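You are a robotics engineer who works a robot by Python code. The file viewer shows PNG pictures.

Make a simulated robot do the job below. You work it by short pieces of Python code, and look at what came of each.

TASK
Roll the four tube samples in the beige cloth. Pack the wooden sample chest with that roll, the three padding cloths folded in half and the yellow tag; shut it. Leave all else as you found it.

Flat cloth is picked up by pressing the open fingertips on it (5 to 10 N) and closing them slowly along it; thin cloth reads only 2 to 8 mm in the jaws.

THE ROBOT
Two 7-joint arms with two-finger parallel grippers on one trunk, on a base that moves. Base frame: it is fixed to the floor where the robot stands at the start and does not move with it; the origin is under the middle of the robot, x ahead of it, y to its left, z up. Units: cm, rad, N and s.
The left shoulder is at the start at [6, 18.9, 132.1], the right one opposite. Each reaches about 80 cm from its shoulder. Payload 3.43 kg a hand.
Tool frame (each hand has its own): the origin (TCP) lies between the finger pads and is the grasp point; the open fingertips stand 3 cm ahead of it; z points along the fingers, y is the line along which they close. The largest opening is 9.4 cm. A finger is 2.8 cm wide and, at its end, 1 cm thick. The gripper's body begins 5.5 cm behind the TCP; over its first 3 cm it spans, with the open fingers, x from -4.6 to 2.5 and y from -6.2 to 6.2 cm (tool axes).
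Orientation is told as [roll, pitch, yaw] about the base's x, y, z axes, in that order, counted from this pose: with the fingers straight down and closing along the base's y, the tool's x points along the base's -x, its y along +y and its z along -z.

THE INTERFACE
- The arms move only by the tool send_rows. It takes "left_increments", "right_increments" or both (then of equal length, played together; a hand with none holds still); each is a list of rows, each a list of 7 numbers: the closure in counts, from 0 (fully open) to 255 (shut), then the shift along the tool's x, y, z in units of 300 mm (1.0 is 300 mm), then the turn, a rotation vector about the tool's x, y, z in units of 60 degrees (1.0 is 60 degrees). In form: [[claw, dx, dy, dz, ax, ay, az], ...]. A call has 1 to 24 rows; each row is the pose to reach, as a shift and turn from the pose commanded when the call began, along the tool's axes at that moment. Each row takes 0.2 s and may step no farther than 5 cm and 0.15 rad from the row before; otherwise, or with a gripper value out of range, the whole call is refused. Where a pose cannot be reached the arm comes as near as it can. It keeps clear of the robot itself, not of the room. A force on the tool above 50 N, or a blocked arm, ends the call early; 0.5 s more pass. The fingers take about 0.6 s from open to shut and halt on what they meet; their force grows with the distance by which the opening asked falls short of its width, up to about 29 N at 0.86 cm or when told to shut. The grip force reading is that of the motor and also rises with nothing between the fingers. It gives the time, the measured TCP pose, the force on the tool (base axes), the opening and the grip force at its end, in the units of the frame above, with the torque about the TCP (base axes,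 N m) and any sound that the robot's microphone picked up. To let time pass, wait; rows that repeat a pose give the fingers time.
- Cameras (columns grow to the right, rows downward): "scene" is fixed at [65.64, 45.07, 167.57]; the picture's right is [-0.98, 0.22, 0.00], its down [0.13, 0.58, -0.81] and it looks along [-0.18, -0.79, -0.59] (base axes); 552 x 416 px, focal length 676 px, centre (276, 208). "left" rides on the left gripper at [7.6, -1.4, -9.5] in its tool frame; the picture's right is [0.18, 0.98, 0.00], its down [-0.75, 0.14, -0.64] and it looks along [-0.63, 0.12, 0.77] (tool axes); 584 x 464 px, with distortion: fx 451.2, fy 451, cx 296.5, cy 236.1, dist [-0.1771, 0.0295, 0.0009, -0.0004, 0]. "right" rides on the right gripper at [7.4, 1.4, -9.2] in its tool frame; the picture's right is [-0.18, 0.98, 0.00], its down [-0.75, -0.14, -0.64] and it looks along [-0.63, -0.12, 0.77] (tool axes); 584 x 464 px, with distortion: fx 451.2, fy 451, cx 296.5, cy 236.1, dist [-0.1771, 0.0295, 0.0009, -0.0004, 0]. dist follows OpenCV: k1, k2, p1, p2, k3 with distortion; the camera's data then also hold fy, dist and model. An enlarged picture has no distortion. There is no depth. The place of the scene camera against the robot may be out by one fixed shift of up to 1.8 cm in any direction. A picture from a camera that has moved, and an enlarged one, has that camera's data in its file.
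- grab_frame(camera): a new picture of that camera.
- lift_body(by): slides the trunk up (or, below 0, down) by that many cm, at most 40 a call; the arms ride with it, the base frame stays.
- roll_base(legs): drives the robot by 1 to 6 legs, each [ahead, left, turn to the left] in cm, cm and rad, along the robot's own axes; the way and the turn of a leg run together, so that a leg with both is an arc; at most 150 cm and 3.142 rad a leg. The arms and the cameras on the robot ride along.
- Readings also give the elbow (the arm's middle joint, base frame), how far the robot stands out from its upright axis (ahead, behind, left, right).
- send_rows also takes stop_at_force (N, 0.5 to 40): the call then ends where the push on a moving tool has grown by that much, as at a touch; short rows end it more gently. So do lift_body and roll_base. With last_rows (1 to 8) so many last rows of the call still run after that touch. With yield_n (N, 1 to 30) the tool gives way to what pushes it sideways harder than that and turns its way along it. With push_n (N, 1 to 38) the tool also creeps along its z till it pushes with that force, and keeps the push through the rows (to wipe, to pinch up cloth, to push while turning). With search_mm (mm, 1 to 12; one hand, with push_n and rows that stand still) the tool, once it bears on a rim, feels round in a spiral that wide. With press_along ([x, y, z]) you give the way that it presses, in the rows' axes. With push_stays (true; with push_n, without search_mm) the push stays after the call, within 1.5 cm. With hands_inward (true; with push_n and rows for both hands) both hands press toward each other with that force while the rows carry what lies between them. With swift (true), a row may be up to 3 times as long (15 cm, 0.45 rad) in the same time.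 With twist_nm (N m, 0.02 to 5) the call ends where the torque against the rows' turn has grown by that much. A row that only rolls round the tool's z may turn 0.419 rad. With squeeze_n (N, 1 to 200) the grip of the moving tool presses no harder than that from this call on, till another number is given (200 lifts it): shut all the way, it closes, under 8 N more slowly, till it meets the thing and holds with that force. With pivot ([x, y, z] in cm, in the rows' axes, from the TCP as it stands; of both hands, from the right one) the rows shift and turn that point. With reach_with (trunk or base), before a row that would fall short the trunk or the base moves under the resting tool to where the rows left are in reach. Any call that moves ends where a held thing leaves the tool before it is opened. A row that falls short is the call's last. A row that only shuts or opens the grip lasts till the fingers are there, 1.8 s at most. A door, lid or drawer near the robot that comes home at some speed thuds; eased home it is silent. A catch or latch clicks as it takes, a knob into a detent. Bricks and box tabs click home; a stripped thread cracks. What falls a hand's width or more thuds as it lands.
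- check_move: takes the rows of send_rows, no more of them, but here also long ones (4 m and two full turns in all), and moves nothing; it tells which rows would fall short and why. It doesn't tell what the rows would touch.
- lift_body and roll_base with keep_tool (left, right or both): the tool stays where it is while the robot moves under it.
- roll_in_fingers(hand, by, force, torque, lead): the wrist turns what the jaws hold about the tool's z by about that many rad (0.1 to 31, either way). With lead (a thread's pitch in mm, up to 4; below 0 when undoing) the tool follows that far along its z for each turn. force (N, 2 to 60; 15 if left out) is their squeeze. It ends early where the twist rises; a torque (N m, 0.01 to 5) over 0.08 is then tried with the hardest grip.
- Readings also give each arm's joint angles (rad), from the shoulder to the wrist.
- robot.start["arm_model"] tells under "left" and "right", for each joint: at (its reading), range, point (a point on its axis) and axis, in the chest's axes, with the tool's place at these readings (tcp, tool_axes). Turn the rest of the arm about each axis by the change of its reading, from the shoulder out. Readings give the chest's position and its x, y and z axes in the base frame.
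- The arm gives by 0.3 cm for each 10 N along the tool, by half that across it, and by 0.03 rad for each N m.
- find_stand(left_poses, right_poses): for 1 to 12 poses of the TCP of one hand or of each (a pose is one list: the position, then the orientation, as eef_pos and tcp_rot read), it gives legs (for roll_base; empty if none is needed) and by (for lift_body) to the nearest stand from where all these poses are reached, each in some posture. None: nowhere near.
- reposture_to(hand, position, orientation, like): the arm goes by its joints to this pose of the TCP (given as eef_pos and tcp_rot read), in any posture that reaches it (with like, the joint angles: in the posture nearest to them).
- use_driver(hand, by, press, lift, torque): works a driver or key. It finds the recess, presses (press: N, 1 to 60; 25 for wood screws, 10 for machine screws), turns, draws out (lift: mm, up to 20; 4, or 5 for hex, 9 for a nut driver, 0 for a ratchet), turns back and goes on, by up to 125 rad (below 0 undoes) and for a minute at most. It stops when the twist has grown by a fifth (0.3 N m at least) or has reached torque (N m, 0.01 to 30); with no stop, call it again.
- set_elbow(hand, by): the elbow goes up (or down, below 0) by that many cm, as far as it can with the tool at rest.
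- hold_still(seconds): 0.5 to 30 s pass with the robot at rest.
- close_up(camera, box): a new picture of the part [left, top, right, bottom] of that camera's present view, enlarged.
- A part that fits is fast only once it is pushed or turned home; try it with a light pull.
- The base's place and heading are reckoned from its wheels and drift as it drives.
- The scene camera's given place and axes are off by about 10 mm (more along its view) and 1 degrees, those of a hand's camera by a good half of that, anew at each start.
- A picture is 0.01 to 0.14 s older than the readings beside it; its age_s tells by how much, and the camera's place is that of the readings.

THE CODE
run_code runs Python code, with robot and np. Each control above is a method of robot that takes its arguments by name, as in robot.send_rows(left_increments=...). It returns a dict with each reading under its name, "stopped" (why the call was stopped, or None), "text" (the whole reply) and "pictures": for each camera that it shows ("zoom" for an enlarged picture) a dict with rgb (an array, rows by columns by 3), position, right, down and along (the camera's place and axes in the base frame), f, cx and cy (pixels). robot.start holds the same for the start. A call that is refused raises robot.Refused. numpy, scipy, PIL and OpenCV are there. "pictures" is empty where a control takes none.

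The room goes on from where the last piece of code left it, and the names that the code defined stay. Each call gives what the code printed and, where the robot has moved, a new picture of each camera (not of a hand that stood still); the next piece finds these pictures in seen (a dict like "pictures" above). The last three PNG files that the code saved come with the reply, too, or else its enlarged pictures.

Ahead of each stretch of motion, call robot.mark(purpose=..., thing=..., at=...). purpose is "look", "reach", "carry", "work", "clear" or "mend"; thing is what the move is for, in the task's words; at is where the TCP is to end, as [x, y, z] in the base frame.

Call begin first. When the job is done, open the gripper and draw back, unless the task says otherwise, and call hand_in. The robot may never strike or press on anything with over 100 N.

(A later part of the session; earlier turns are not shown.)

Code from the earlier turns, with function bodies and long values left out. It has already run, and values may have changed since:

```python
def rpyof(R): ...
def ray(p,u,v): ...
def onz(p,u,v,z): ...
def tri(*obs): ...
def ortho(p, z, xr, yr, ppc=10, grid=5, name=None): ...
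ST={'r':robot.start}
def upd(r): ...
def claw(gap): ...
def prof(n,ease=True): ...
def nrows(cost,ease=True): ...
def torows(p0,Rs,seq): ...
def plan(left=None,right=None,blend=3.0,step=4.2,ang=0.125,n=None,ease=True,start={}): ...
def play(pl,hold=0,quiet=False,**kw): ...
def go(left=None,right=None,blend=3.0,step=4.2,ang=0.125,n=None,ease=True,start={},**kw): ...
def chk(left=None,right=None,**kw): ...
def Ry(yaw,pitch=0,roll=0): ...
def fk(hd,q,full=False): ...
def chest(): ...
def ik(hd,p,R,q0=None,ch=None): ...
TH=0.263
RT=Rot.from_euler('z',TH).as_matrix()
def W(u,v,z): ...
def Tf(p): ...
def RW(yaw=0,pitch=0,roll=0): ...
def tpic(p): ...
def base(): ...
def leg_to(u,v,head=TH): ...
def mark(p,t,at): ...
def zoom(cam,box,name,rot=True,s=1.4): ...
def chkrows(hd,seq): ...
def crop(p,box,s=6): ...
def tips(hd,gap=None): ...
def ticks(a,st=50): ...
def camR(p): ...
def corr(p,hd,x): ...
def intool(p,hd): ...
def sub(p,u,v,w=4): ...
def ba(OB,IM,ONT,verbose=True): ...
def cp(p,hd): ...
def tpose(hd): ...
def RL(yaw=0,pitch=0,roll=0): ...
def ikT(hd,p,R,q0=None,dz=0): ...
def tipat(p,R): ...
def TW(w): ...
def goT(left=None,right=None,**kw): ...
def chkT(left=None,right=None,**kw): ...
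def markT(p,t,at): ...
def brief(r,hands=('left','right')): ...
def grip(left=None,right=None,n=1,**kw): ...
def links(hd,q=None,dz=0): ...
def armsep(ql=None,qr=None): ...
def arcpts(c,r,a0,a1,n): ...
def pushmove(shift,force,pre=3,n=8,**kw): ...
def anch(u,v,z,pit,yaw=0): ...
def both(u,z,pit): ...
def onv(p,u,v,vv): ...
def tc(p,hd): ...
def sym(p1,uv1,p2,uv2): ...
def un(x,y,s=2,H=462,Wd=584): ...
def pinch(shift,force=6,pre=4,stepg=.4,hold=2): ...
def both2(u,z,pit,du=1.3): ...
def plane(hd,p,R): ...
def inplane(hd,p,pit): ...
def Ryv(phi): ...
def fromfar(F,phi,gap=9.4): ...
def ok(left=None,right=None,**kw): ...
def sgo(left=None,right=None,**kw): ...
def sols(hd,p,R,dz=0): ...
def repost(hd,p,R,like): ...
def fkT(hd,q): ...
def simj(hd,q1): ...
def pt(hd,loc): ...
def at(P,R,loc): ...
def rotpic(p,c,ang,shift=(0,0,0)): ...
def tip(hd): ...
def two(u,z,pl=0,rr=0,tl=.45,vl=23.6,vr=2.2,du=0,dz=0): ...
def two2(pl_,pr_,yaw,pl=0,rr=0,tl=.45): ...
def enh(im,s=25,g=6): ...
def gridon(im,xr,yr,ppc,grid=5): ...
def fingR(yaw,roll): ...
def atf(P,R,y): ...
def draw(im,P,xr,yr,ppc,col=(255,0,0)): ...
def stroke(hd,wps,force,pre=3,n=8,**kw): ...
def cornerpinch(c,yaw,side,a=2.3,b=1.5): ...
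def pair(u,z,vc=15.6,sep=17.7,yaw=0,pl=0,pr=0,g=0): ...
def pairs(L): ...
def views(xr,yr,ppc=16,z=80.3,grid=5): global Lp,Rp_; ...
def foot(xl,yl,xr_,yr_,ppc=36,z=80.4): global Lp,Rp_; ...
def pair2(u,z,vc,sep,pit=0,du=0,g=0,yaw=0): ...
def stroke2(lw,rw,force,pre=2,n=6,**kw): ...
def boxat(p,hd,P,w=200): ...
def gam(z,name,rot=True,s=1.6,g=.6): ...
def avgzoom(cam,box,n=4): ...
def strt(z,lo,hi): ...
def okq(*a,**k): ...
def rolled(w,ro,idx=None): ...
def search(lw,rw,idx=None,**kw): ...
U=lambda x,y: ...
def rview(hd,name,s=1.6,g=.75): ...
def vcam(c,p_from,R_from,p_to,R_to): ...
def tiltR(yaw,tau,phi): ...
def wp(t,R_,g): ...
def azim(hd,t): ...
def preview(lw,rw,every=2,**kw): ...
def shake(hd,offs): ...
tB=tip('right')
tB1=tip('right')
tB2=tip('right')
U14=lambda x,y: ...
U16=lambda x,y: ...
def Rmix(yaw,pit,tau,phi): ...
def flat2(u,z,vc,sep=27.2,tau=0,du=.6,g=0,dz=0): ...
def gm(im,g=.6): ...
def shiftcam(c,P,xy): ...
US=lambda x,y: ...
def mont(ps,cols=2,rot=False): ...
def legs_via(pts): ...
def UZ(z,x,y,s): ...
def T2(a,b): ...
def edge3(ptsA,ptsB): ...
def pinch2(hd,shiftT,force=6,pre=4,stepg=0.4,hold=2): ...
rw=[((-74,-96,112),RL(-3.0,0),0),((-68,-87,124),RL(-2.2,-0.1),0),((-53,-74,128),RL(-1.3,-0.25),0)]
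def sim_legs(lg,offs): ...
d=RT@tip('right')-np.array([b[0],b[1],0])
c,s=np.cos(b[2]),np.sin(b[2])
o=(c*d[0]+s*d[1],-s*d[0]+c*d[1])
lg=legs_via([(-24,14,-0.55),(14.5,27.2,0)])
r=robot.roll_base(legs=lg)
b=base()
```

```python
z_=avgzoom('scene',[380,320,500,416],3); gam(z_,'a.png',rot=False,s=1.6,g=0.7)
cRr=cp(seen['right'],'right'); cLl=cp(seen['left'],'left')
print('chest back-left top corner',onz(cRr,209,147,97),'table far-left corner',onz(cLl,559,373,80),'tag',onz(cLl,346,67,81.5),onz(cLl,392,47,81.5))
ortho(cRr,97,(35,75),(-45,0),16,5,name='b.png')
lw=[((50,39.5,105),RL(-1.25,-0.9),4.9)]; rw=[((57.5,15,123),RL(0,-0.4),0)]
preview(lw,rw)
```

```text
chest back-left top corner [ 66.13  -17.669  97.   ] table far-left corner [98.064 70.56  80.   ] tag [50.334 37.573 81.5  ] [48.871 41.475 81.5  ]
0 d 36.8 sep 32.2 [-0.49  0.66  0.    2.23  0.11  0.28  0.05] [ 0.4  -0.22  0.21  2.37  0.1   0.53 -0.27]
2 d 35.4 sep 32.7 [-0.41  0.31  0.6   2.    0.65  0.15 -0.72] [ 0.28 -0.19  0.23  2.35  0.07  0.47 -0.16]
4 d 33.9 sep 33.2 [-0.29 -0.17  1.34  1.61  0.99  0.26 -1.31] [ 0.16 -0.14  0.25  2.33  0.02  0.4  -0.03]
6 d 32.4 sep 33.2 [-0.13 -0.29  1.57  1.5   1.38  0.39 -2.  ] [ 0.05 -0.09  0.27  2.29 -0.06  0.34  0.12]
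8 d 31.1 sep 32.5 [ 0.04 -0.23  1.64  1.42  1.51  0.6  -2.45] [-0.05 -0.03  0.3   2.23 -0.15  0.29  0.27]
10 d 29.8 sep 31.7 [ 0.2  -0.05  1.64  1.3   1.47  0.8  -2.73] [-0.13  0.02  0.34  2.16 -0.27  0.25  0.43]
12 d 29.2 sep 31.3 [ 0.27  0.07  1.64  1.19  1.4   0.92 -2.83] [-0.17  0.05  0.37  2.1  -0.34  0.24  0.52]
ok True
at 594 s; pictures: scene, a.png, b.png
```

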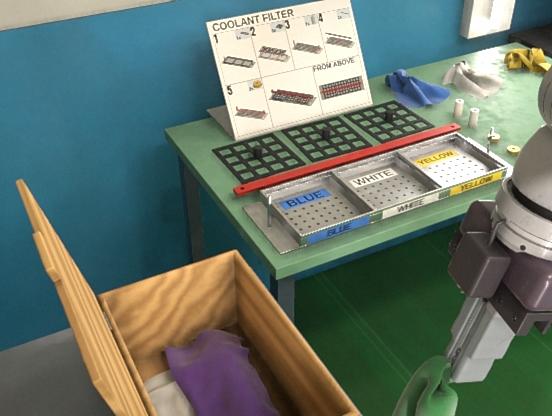

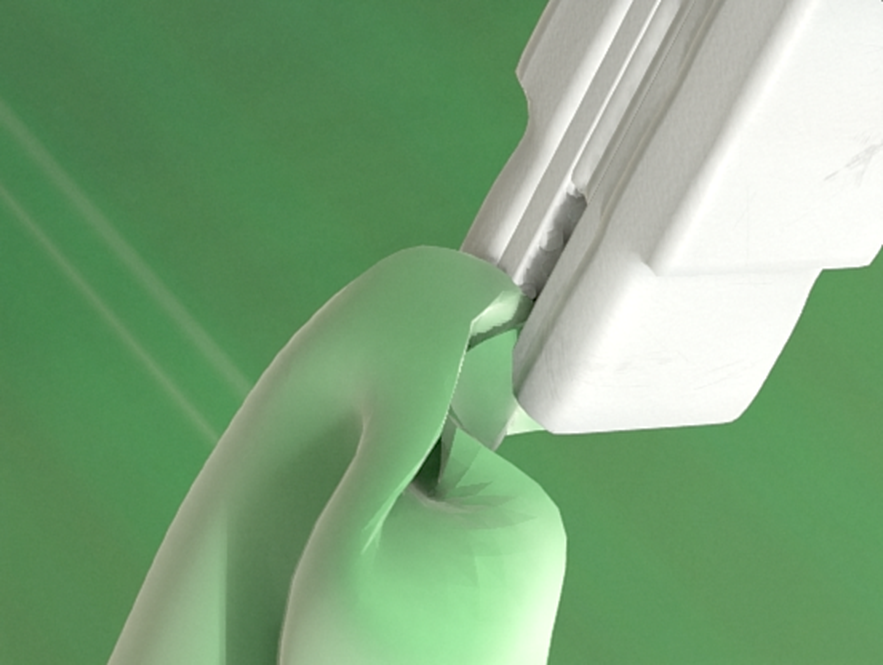

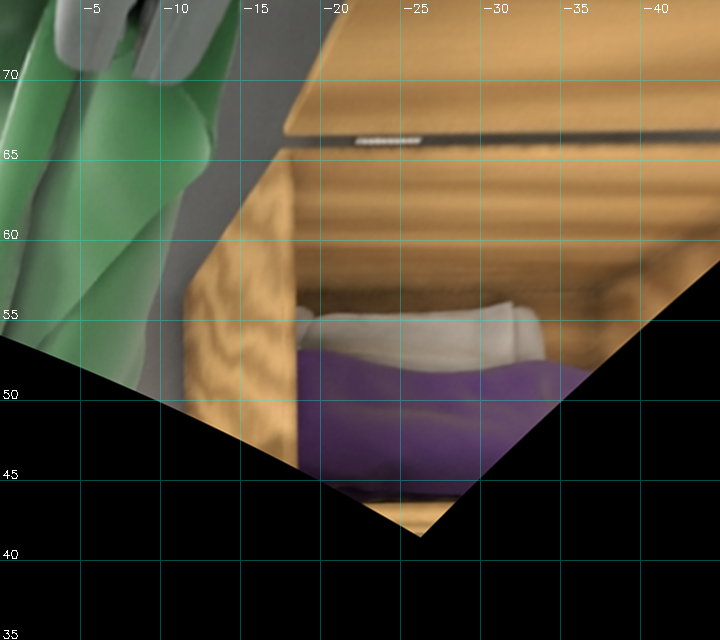

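```python
markT('reach','third padding cloth, second corner',(50,39.5,105))
r=sgo(lw,rw,step=3.5)
zH1=avgzoom('left',[0,0,584,464],2); gam(zH1,'a.png',s=2,g=0.8)
```

```text
t 597.6 stopped: None
  left T [ 49.87  39.52 105.  ] [ 0.003 -0.901 -1.251] F [-0.7  0.1  0.4] gap 4.9 g 0.1 q [ 0.27  0.12  1.54  1.29  1.44  0.91 -2.9 ]
  right T [ 57.44  14.89 123.01] [ 0.002 -0.396 -0.003] F [-0.4  0.2  0.3] gap 0.27 g 28.7 q [-0.17  0.1   0.27  2.16 -0.34  0.24  0.52]
   ['stops so far: 2']
at 598 s; pictures: scene, right, left, a.png
```

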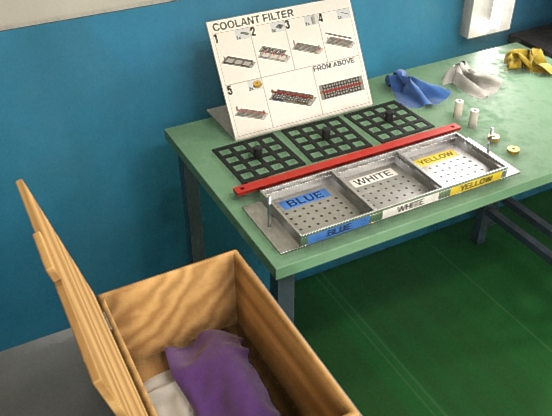

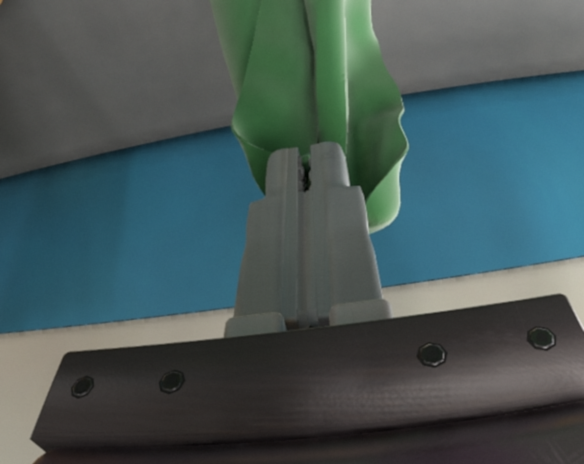

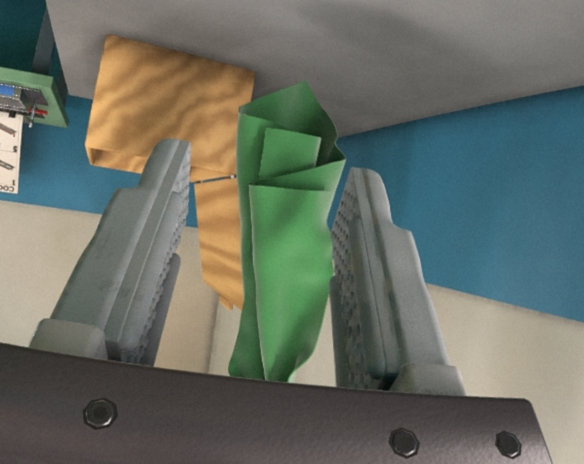

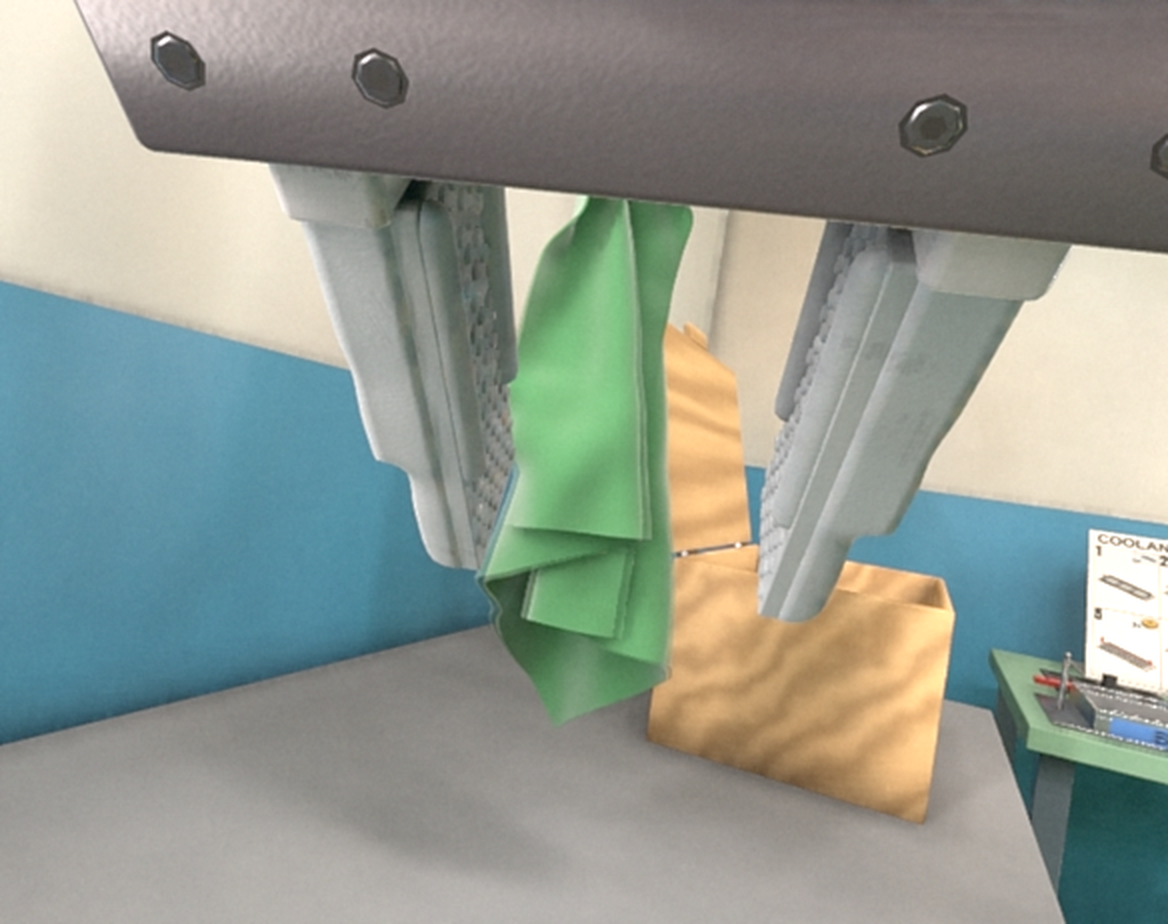

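```python
zH2=avgzoom('left',[170,60,420,400],3); gam(zH2,'a.png',s=2.2,g=0.8)
cH1=cp(zH1,'left'); print(cH1['position'], tip('right'))
def ondist(c,xy,axis,dd=0):
    # point of the ray on the vertical plane through axis facing the camera (dd nearer)
    o=np.array(c['position']); d=ray(c,*xy); 
    if isinstance(d,tuple): d=d[1]
    n=np.array([axis[0]-o[0],axis[1]-o[1],0]); L_=np.linalg.norm(n); n/=L_
    return o+d*(L_-dd)/(d@n)
ax=tip('right')+[1.5,0,0]
for nm,xy in dict(low=(557,722),near=(650,540),c2=(613,638),c3=(525,618),c4=(668,668),top=(620,200)).items():
    print(nm,[np.round(ondist(cH1,un(*xy,2),ax,dd),1) for dd in (-3,0,3)])
rview('right','b.png')
```

```text
[ 45.633  51.191 104.121] [ 58.593  14.892 120.242]
low [array([62.4, 12.6, 90.1]), array([61.2, 15.3, 91.1]), array([60. , 18.1, 92.1])]
near [array([ 59.1,  11.3, 100.6]), array([ 58.2,  14.1, 100.9]), array([ 57.2,  17. , 101.1])]
c2 [array([60.3, 11.7, 95.1]), array([59.2, 14.5, 95.7]), array([58.2, 17.4, 96.4])]
c3 [array([64.8, 13.5, 95.4]), array([63.4, 16.2, 96. ]), array([62.1, 18.9, 96.6])]
c4 [array([57.3, 10.6, 94. ]), array([56.5, 13.5, 94.7]), array([55.7, 16.4, 95.4])]
top [array([ 63.1,  12.9, 118.8]), array([ 61.9,  15.6, 117.7]), array([ 60.6,  18.3, 116.7])]
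at 600 s; pictures: a.png, b.png
```

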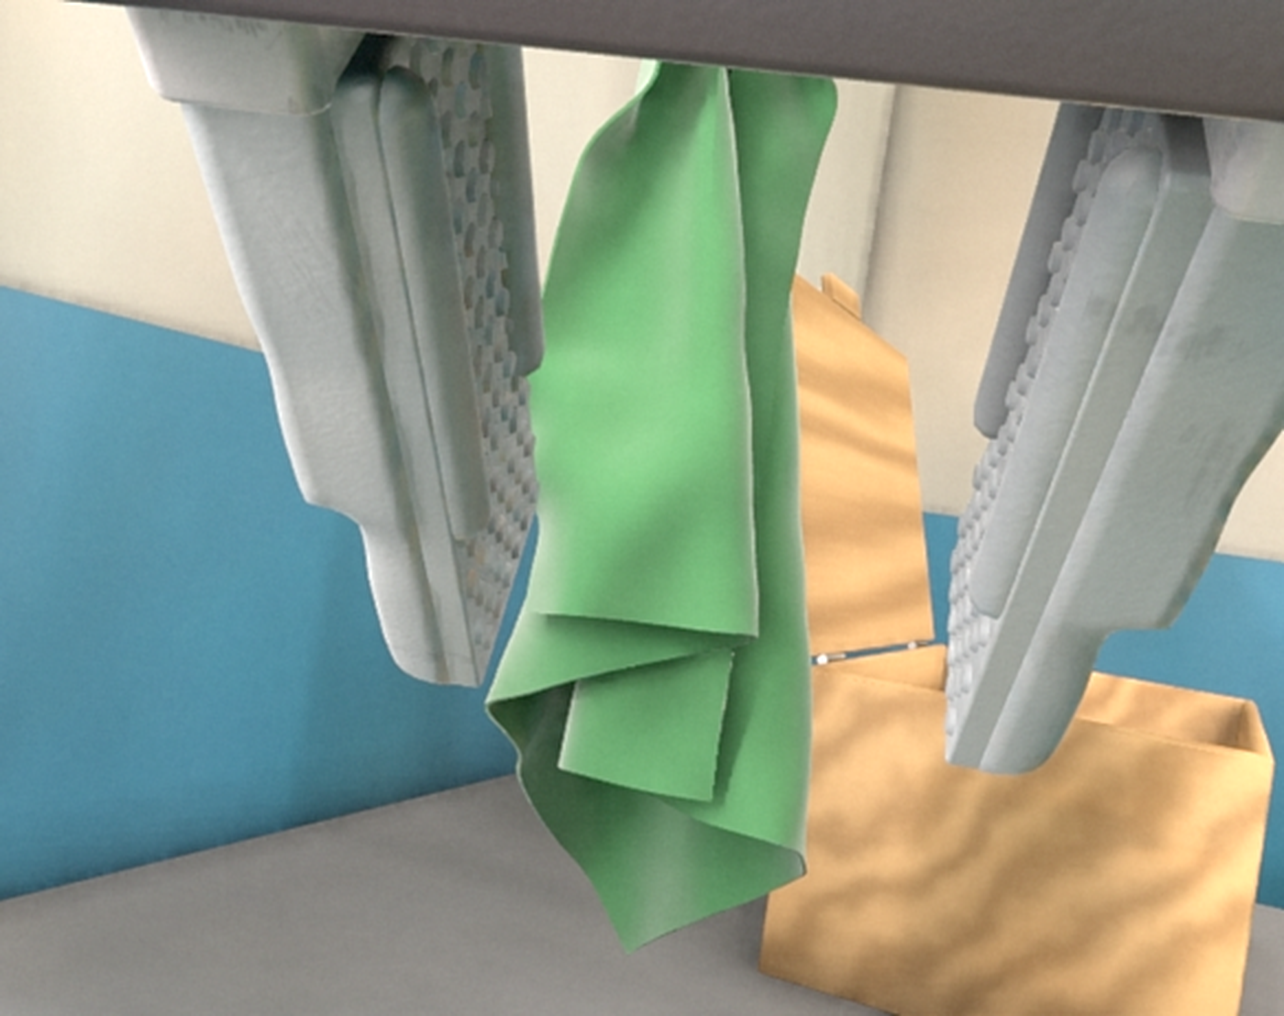

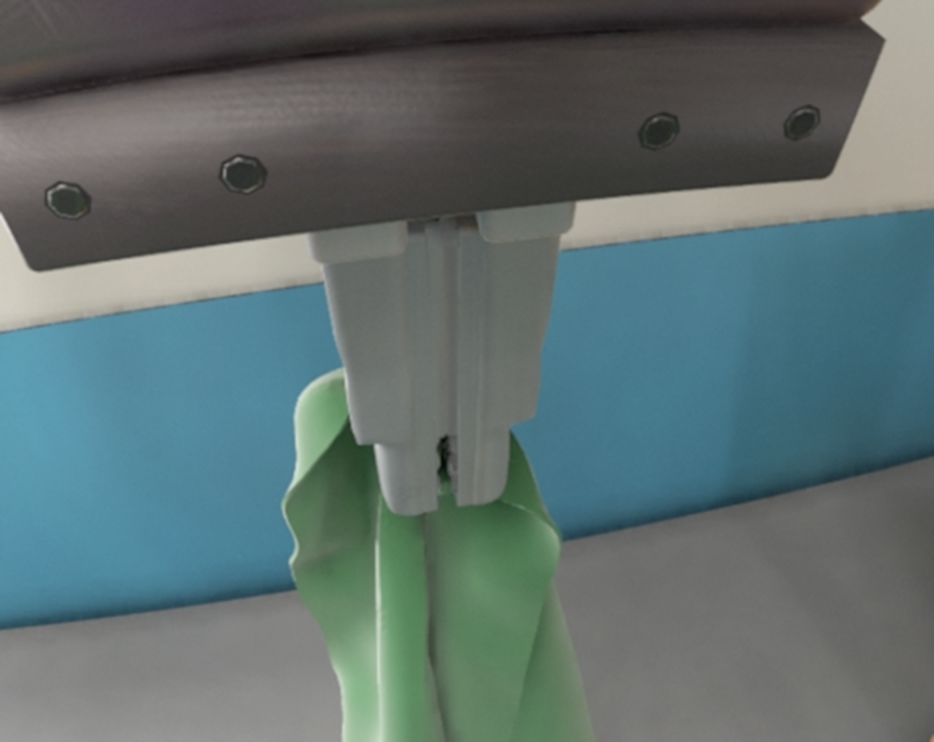

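```python
for nm in ('RB','RB1','RB3','Rv2','Rg_'):
    print(nm,np.round(rpyof(globals()[nm]),2))
print(tB,tB1,tB2)
tH=np.array([58.5,16,120.5])
RH=Rmix(-1.45,0.5,0.25,azim('right',tH)); print(np.round(rpyof(RH),2))
RHm=Rmix(-0.7,0.1,0.4,azim('right',tH))
rw=[wp(tH,RHm,0),wp(tH,RH,0)]
lw=[((54,37,104.5),RL(-1.4,-1.1),3.5),((59,33,104),RL(-1.57,-1.3),3.0)]
preview(lw,rw)
```

```text
RB [ 0.   -0.3   1.57]
RB1 [ 0.08 -0.06 -0.6 ]
RB3 [ 0.11  0.52 -1.39]
Rv2 [ 0.   -1.1  -1.45]
Rg_ [ 0.   -1.5  -1.68]
[ 57.927  20.055 122.476] [ 57.892  20.007 122.514] [ 57.931  20.093 122.435]
[ 0.28  0.5  -1.31]
0 d 29.0 sep 31.2 [ 0.27  0.15  1.53  1.26  1.43  0.93 -2.89] [-0.16  0.11  0.26  2.15 -0.26  0.24  0.5 ]
2 d 27.9 sep 30.3 [ 0.24  0.36  1.25  1.4   1.48  0.94 -2.98] [-0.14  0.12  0.24  2.14 -0.05  0.28  0.48]
4 d 26.7 sep 29.4 [ 0.2   0.47  1.11  1.43  1.48  0.94 -2.98] [-0.11  0.13  0.24  2.12  0.15  0.31  0.5 ]
6 d 25.6 sep 28.6 [ 0.16  0.58  0.95  1.48  1.48  0.94 -2.98] [-0.08  0.14  0.25  2.1   0.34  0.35  0.52]
8 d 24.6 sep 27.9 [ 0.12  0.72  0.73  1.56  1.48  0.94 -2.98] [-0.    0.17  0.25  2.05  0.54  0.48  0.47]
10 d 23.6 sep 27.2 [ 0.08  0.91  0.42  1.69  1.48  0.94 -2.98] [0.08 0.2  0.26 2.01 0.69 0.6  0.48]
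12 d 22.7 sep 26.6 [ 0.04  1.26 -0.21  1.98  1.47  0.94 -2.98] [0.15 0.25 0.26 1.98 0.81 0.71 0.51]
14 d 22.3 sep 26.3 [ 0.02  1.27 -0.21  1.95  1.48  0.94 -2.98] [0.19 0.27 0.26 1.97 0.88 0.77 0.54]
ok False
at 600 s; pictures: scene
```

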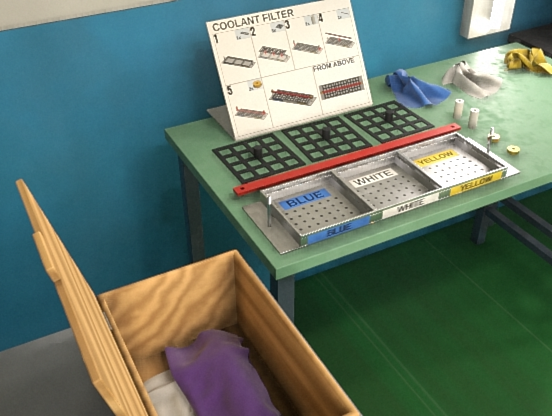

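```python
pL=np.array([58,35,104.]); RLg=RL(-1.57,-1.3)
for s_ in sols('left',pL,RLg): print(np.round(s_,2) if not isinstance(s_,tuple) else s_)
q0=np.array(ST['r']['left_joint angles'])
q1,e=ikT('left',pL,RLg,q0=np.array([0.25,0.3,1.2,1.4,-1.7,-1.3,0.2])); print(np.round(q1,2),e)
for t_ in np.linspace(0,1,11):
    q=q0+(q1-q0)*t_; o=fkT('left',q); print(round(t_,1),np.round(o[0],1),np.round(o[1][:,2],2),round(armsep(ql=q),1))
```

```text
[ 0.17  1.21  0.31  1.44 -1.82 -1.34  0.18]
[ 0.17  0.95  0.93  0.94 -1.85 -1.38  0.33] 3.654366786533422e-05
Traceback (most recent call last):
  File "code274", line 6, in <module>
    q=q0+(q1-q0)*t_; o=fkT('left',q); print(round(t_,1),np.round(o[0],1),np.round(o[1][:,2],2),round(armsep(ql=q),1))
                                                                                               ~~~~~^^^^^^^^^^^^^^^^
TypeError: type tuple doesn't define __round__ method
at 600 s; pictures: none, as the robot has not moved
```

```python
q1=np.array([0.17,1.21,0.31,1.44,-1.82,-1.34,0.18])
for t_ in np.linspace(0,1,11):
    q=q0+(q1-q0)*t_; o=fkT('left',q); print(round(t_,1),np.round(o[0],1),np.round(o[1][:,2],2),'cam',np.round(o[0]+o[1]@[7.6,-1.4,-9.5],0),armsep(ql=q)[0])
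```

```text
0.0 [ 49.8  39.6 105.1] [ 0.25 -0.74 -0.62] cam [ 45.  51. 105.] 31.4
0.1 [ 47.3  43.1 101.1] [ 0.04 -0.58 -0.81] cam [ 43.  54. 105.] 37.1
0.2 [47.2 48.2 98.2] [-0.04 -0.34 -0.94] cam [ 44.  58. 105.] 37.8
0.3 [49.9 53.2 96.6] [ 0.01 -0.11 -0.99] cam [ 46.  61. 105.] 37.8
0.4 [54.8 56.4 96.2] [ 0.17  0.04 -0.98] cam [ 50.  63. 105.] 37.8
0.5 [60.7 56.7 96.7] [ 0.38  0.06 -0.92] cam [ 54.  63. 105.] 37.8
0.6 [65.7 53.9 97.8] [ 0.57 -0.08 -0.82] cam [ 58.  62. 103.] 37.8
0.7 [68.5 48.8 99.2] [ 0.64 -0.32 -0.7 ] cam [ 61.  58. 102.] 37.8
0.8 [ 68.   42.9 100.8] [ 0.56 -0.6  -0.56] cam [ 62.  54. 100.] 37.2
0.9 [ 64.3  37.8 102.5] [ 0.33 -0.84 -0.42] cam [ 61.  49. 100.] 31.5
1.0 [ 58.2  35.1 104.2] [ 0.   -0.96 -0.27] cam [57. 46. 99.] 27.6
at 600 s; pictures: none, as the robot has not moved
```

```python
markT('reach','third padding cloth, second corner',pL)
r=repost('left',pL,RLg,[float(x) for x in q1])
zH3=avgzoom('left',[150,20,450,360],3); gam(zH3,'a.png',s=2.2,g=0.8)
```

```text
t 603.5 stopped: None
  left T [ 58.02  35.08 103.99] [-0.016 -1.299 -1.555] F [-1.  -0.2  0. ] gap 4.9 g 0.1 q [ 0.17  1.2   0.37  1.4  -1.82 -1.34  0.18]
   ['stops so far: 2']
at 604 s; pictures: scene, left, a.png
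```

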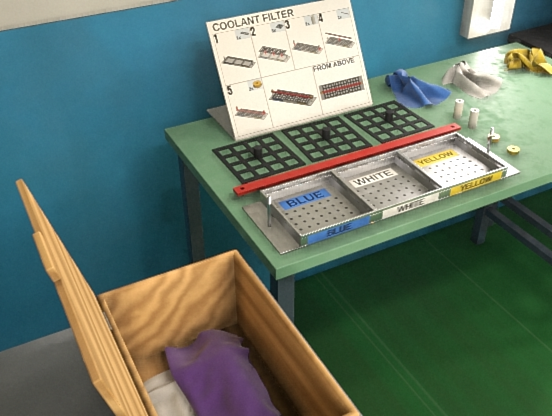

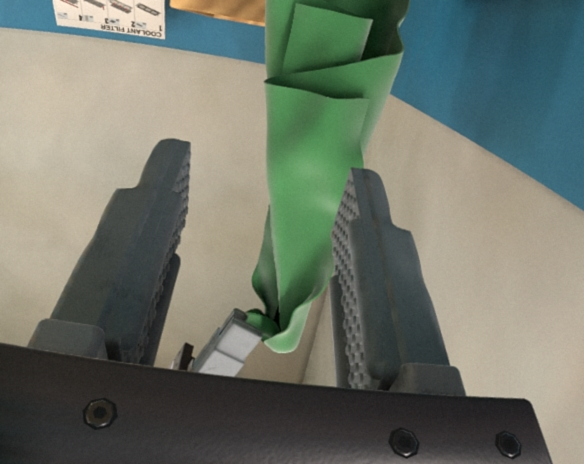

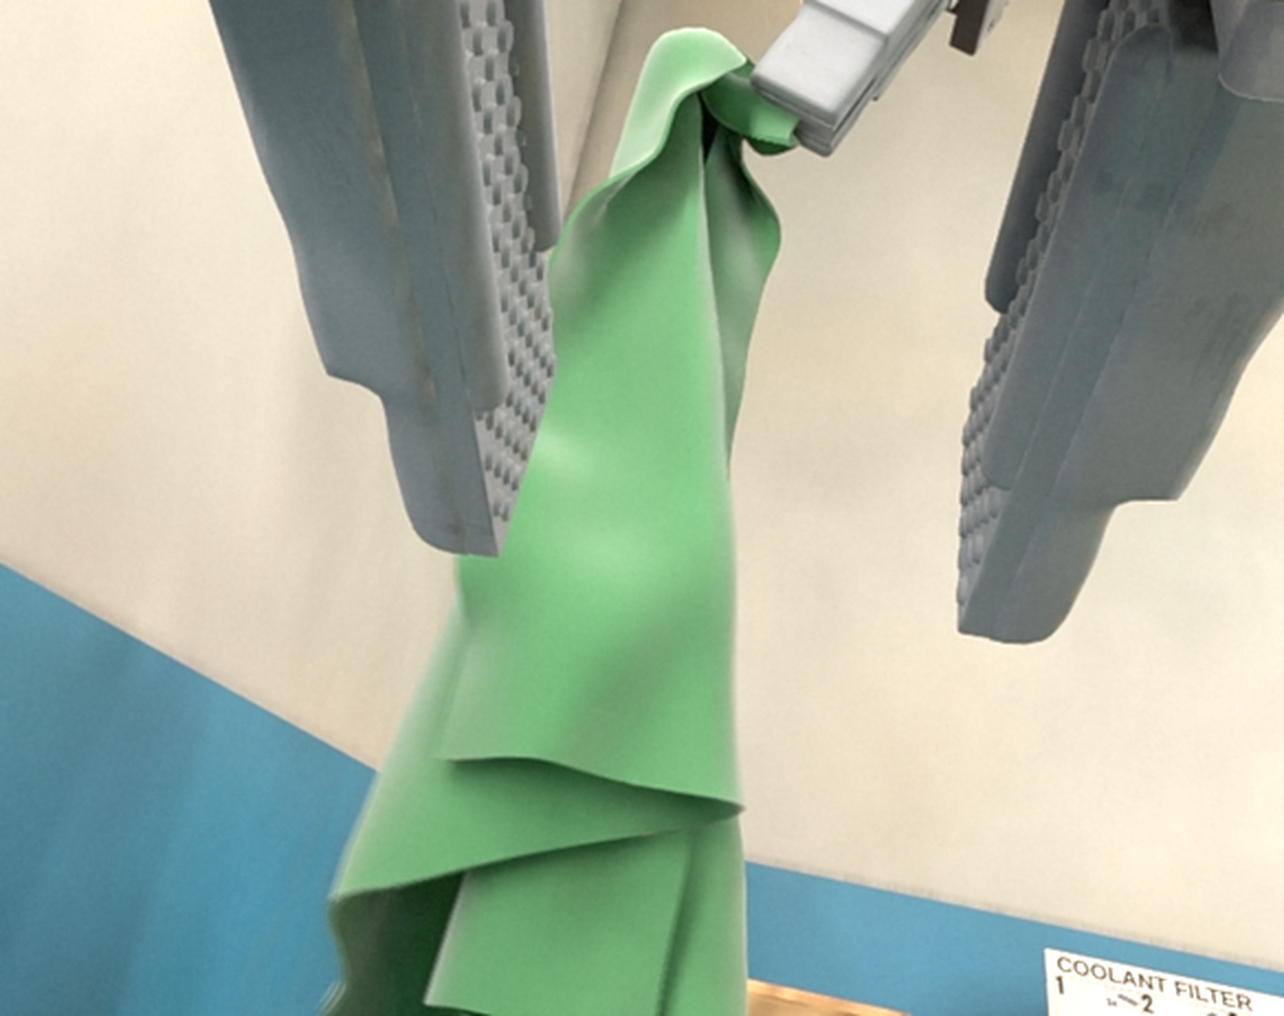

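```python
cH2=cp(zH2,'left'); cH3=cp(zH3,'left')
def T3(a,b): return tri((cH2,*UZ(zH2,*a,2.2)),(cH3,*UZ(zH3,*b,2.2)))
F={}
for nm,a,b in [('N',(535,612),(446,760)),('fold1',(757,637),(744,808)),('fold2',(487,705),(331,895)),('c2L',(560,768),(426,1003)),('mid',(640,620),(555,758))]:
    F[nm]=T3(a,b); print(nm,F[nm])
print(np.round(ondist(cH3,UZ(zH3,790,145,2.2),tip('right')),1),np.round(ondist(cH3,UZ(zH3,690,30,2.2),tip('right'),1),1))
zH4=avgzoom('left',[220,290,330,380],3); gam(zH4,'a.png',s=1.8,g=0.8)
zH5=avgzoom('left',[250,0,420,190],3); gam(zH5,'b.png',s=1.8,g=0.9)
```

```text
N (array([ 63.986,  18.053, 100.762]), [0.05, 0.05])
fold1 (array([ 57.572,  16.739, 101.092]), [0.03, 0.03])
fold2 (array([66.025, 16.621, 97.614]), [0.15, 0.15])
c2L (array([63.698, 15.564, 95.963]), [0.07, 0.07])
mid (array([ 61.812,  15.871, 101.167]), [0.38, 0.38])
[ 59.1  14.9 119.6] [ 62.5  16.  122.4]
at 604 s; pictures: a.png, b.png
```

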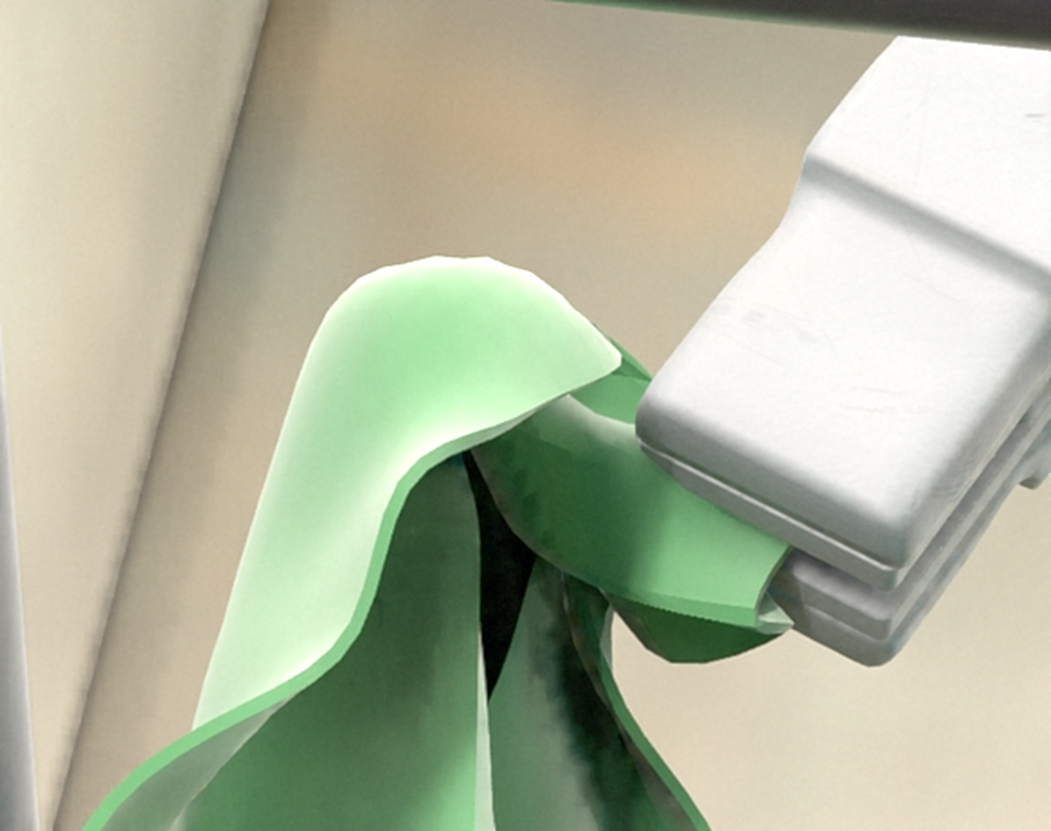

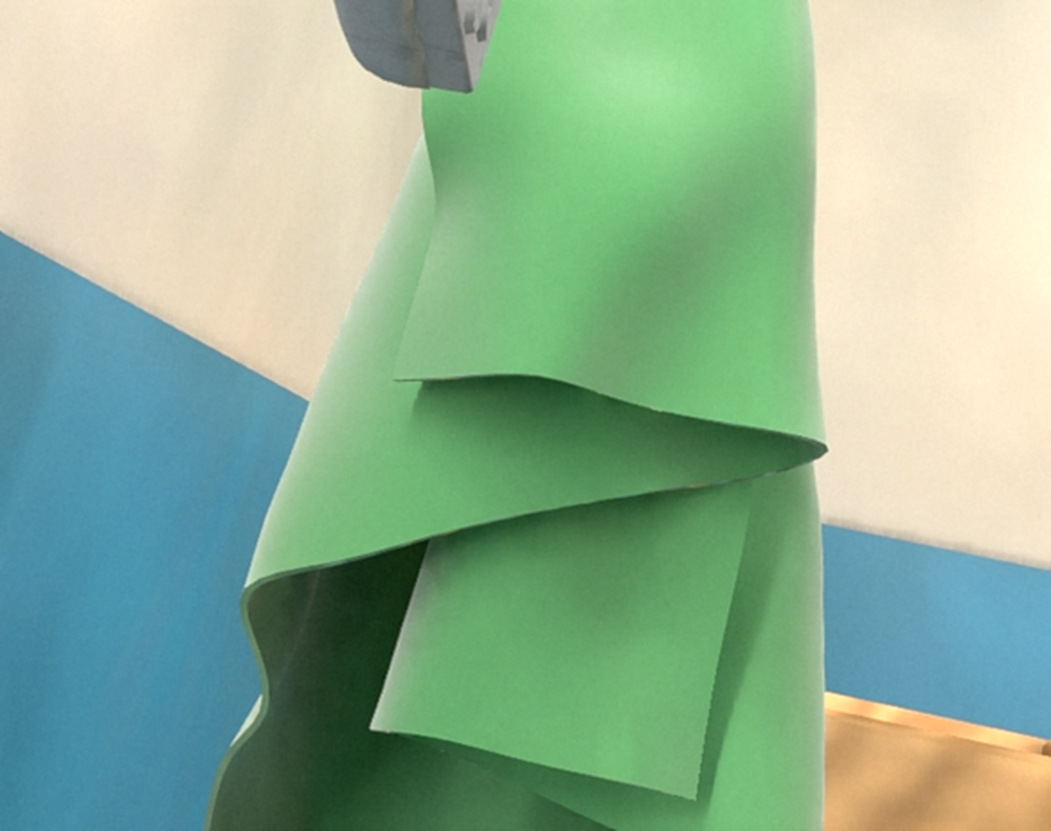

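```python
tH=np.array([59.5,14.5,121.5]); az=azim('right',tH); print(az)
RHm=Rmix(0.7,0.0,0.25,az); RH=Rmix(1.4,0.3,0.15,az); print(np.round(rpyof(RH),2))
rw=[wp(tH,RHm,0),wp(tH,RH,0)]
for w_ in rw: print(ikT('right',w_[0],w_[1]))
print(okq(None,rw))
p0_,R0__=tpose('left')
preview([(p0_,R0__,4.9)],rw)
```

```text
0.13872475825886021
[-0.15  0.25  1.36]
(array([-0.104,  0.182,  0.215,  2.014,  0.001,  0.48 , -0.562]), 8.802807718450102e-05)
(array([-0.279,  0.381,  0.092,  1.873, -0.398,  0.832, -0.789]), 0.00015785604195905944)
True
0 d 24.4 sep 27.9 [ 0.17  1.2   0.37  1.39 -1.82 -1.34  0.19] [-0.16  0.12  0.26  2.16 -0.28  0.23  0.39]
2 d 24.7 sep 28.3 [ 0.17  1.2   0.37  1.39 -1.82 -1.34  0.19] [-0.13  0.15  0.21  2.13 -0.1   0.3  -0.03]
4 d 25.2 sep 28.7 [ 0.17  1.2   0.37  1.39 -1.82 -1.34  0.19] [-0.11  0.18  0.18  2.09 -0.02  0.4  -0.35]
6 d 25.5 sep 29.0 [ 0.17  1.2   0.37  1.39 -1.82 -1.34  0.19] [-0.11  0.22  0.16  2.03 -0.03  0.5  -0.57]
8 d 25.4 sep 28.8 [ 0.17  1.2   0.37  1.39 -1.82 -1.34  0.19] [-0.17  0.27  0.14  1.97 -0.17  0.62 -0.62]
10 d 25.4 sep 28.6 [ 0.17  1.2   0.37  1.39 -1.82 -1.34  0.19] [-0.22  0.32  0.12  1.91 -0.28  0.73 -0.7 ]
12 d 25.5 sep 28.5 [ 0.17  1.2   0.37  1.39 -1.82 -1.34  0.19] [-0.27  0.36  0.11  1.87 -0.38  0.82 -0.77]
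13 d 25.5 sep 28.4 [ 0.17  1.2   0.37  1.39 -1.82 -1.34  0.19] [-0.28  0.37  0.11  1.86 -0.4   0.83 -0.79]
ok True
at 604 s; pictures: scene
```

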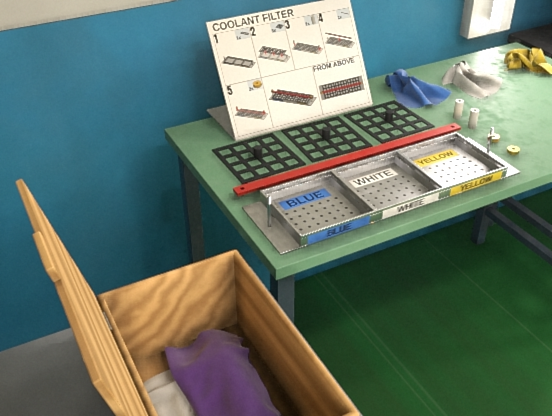

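```python
markT('work','third padding cloth',rw[-1][0])
r=sgo(None,rw,ang=0.12)
zH6=avgzoom('left',[130,0,470,370],3); gam(zH6,'a.png',s=2.2,g=0.8)
rview('right','b.png')
```

```text
t 607.2 stopped: None
  right T [ 59.18  15.35 124.44] [-0.152  0.251  1.357] F [ 0.1 -0.5 -0.2] gap 0.27 g 28.8 q [-0.28  0.37  0.1   1.88 -0.4   0.83 -0.78]
   ['stops so far: 2']
at 608 s; pictures: scene, right, a.png, b.png
```

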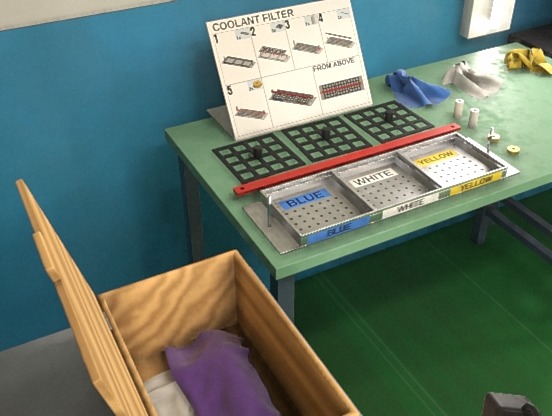

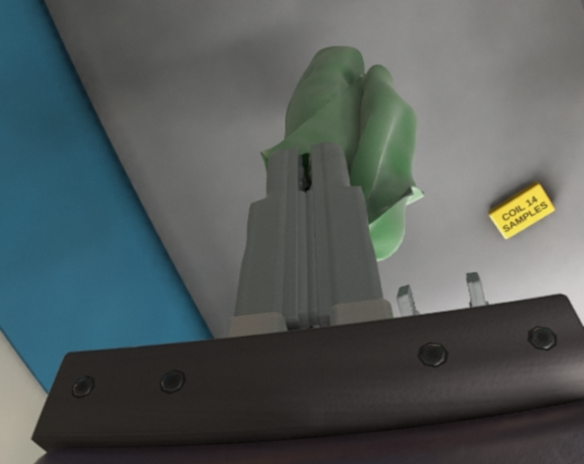

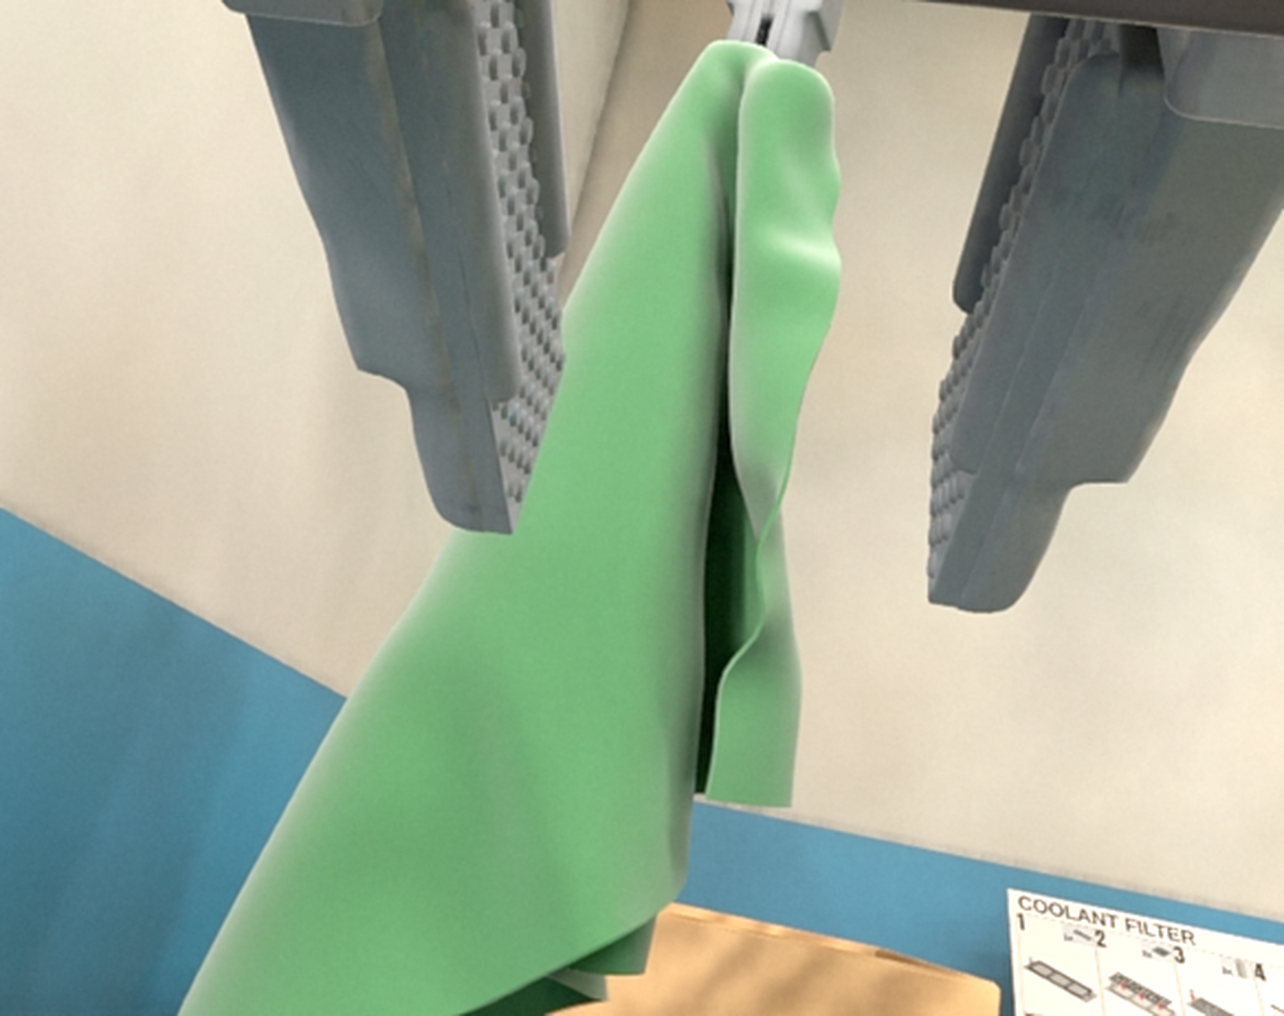

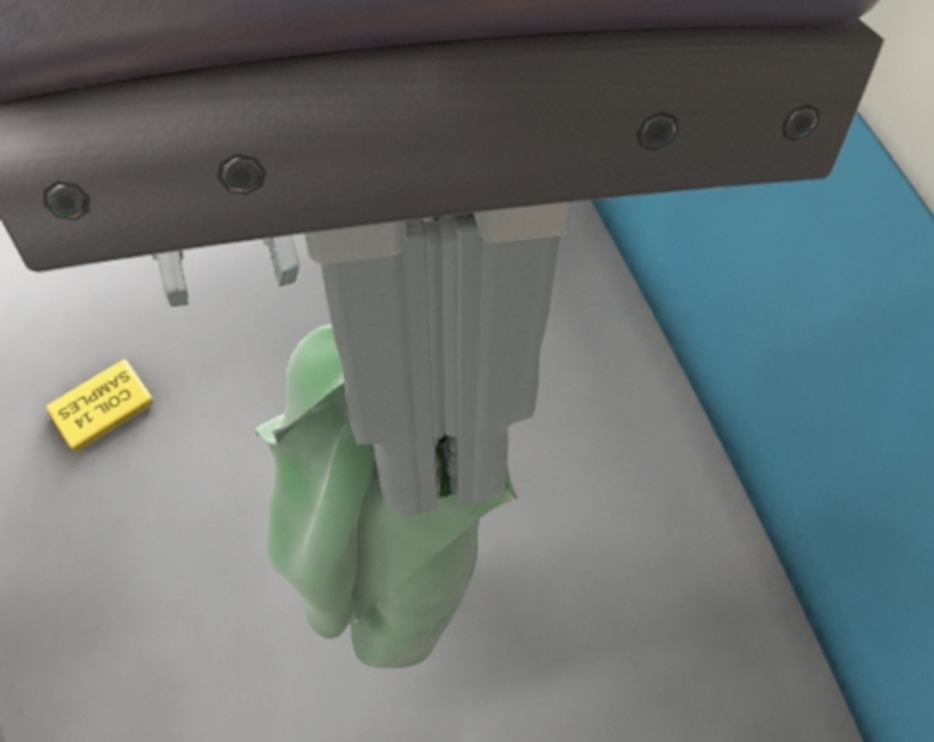

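```python
zH6=avgzoom('left',[130,0,470,370],3); cH6=cp(zH6,'left'); gam(zH6,'a.png',s=2.2,g=0.8)
print(cH6['position'],zH6['f'])
def onvv(c,xy,v_):
    o=np.array(c['position']); d=ray(c,*xy)
    if isinstance(d,tuple): d=d[1]
    return o+d*(v_-o[1])/d[1]
for nm,xy in dict(e1=(838,270),e2=(785,480),e3=(760,560),e4=(758,630),e5=(723,675),N=(706,800),b=(792,805),p560=(703,560),p800=(693,800),f2=(683,888)).items():
    print(nm,[np.round(onvv(cH6,UZ(zH6,*xy,2.2),v_),1) for v_ in (16,19)])
```

```text
[57.671 46.22  98.363] 524.2
e1 [array([ 56.7,  16. , 115.4]), array([ 56.8,  19. , 113.7])]
e2 [array([ 57.4,  16. , 108.7]), array([ 57.4,  19. , 107.6])]
e3 [array([ 57.7,  16. , 106.3]), array([ 57.7,  19. , 105.6])]
e4 [array([ 57.5,  16. , 104.5]), array([ 57.5,  19. , 103.9])]
e5 [array([ 58.2,  16. , 103.2]), array([ 58.2,  19. , 102.7])]
N [array([ 58.2,  16. , 100.2]), array([ 58.1,  19. , 100. ])]
b [array([ 56.1,  16. , 100.5]), array([ 56.2,  19. , 100.3])]
p560 [array([ 59.2,  16. , 106.1]), array([ 59.1,  19. , 105.3])]
p800 [array([ 58.5,  16. , 100.1]), array([ 58.4,  19. , 100. ])]
f2 [array([58.4, 16. , 98.2]), array([58.3, 19. , 98.2])]
at 608 s; pictures: a.png
```

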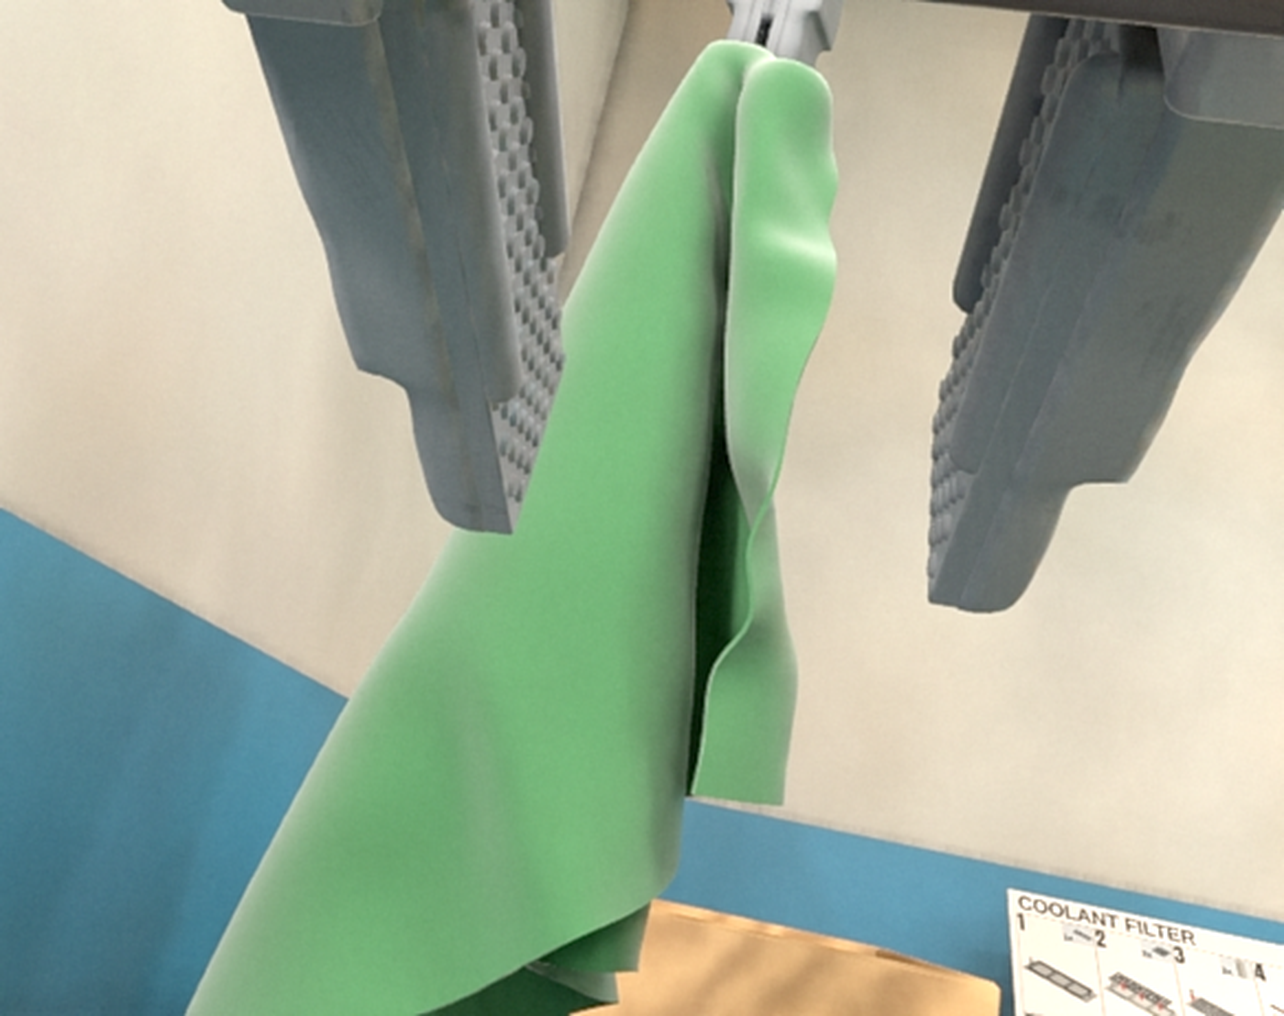

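```python
Rl1=RL(-1.32,-1.45)
lw=[wp(np.array([55.8,25.0,105.5]),Rl1,2.4)]
markT('reach','third padding cloth, second corner',lw[0][0])
r=sgo(lw,None,step=2.5)
zH7=avgzoom('left',[170,0,450,260],3); cH7=cp(zH7,'left'); gam(zH7,'a.png',s=2.2,g=0.8); print(cH7['position'])
```

```text
t 609.5 stopped: None
  left T [ 55.    27.81 105.81] [ 0.014 -1.448 -1.329] F [-1.4 -0.1  0. ] gap 2.38 g 0.1 q [-0.01  1.09  0.56  1.61 -1.32 -1.48 -0.12]
   ['stops so far: 2']
[52.123 37.567 98.607]
at 609 s; pictures: scene, left, a.png
```

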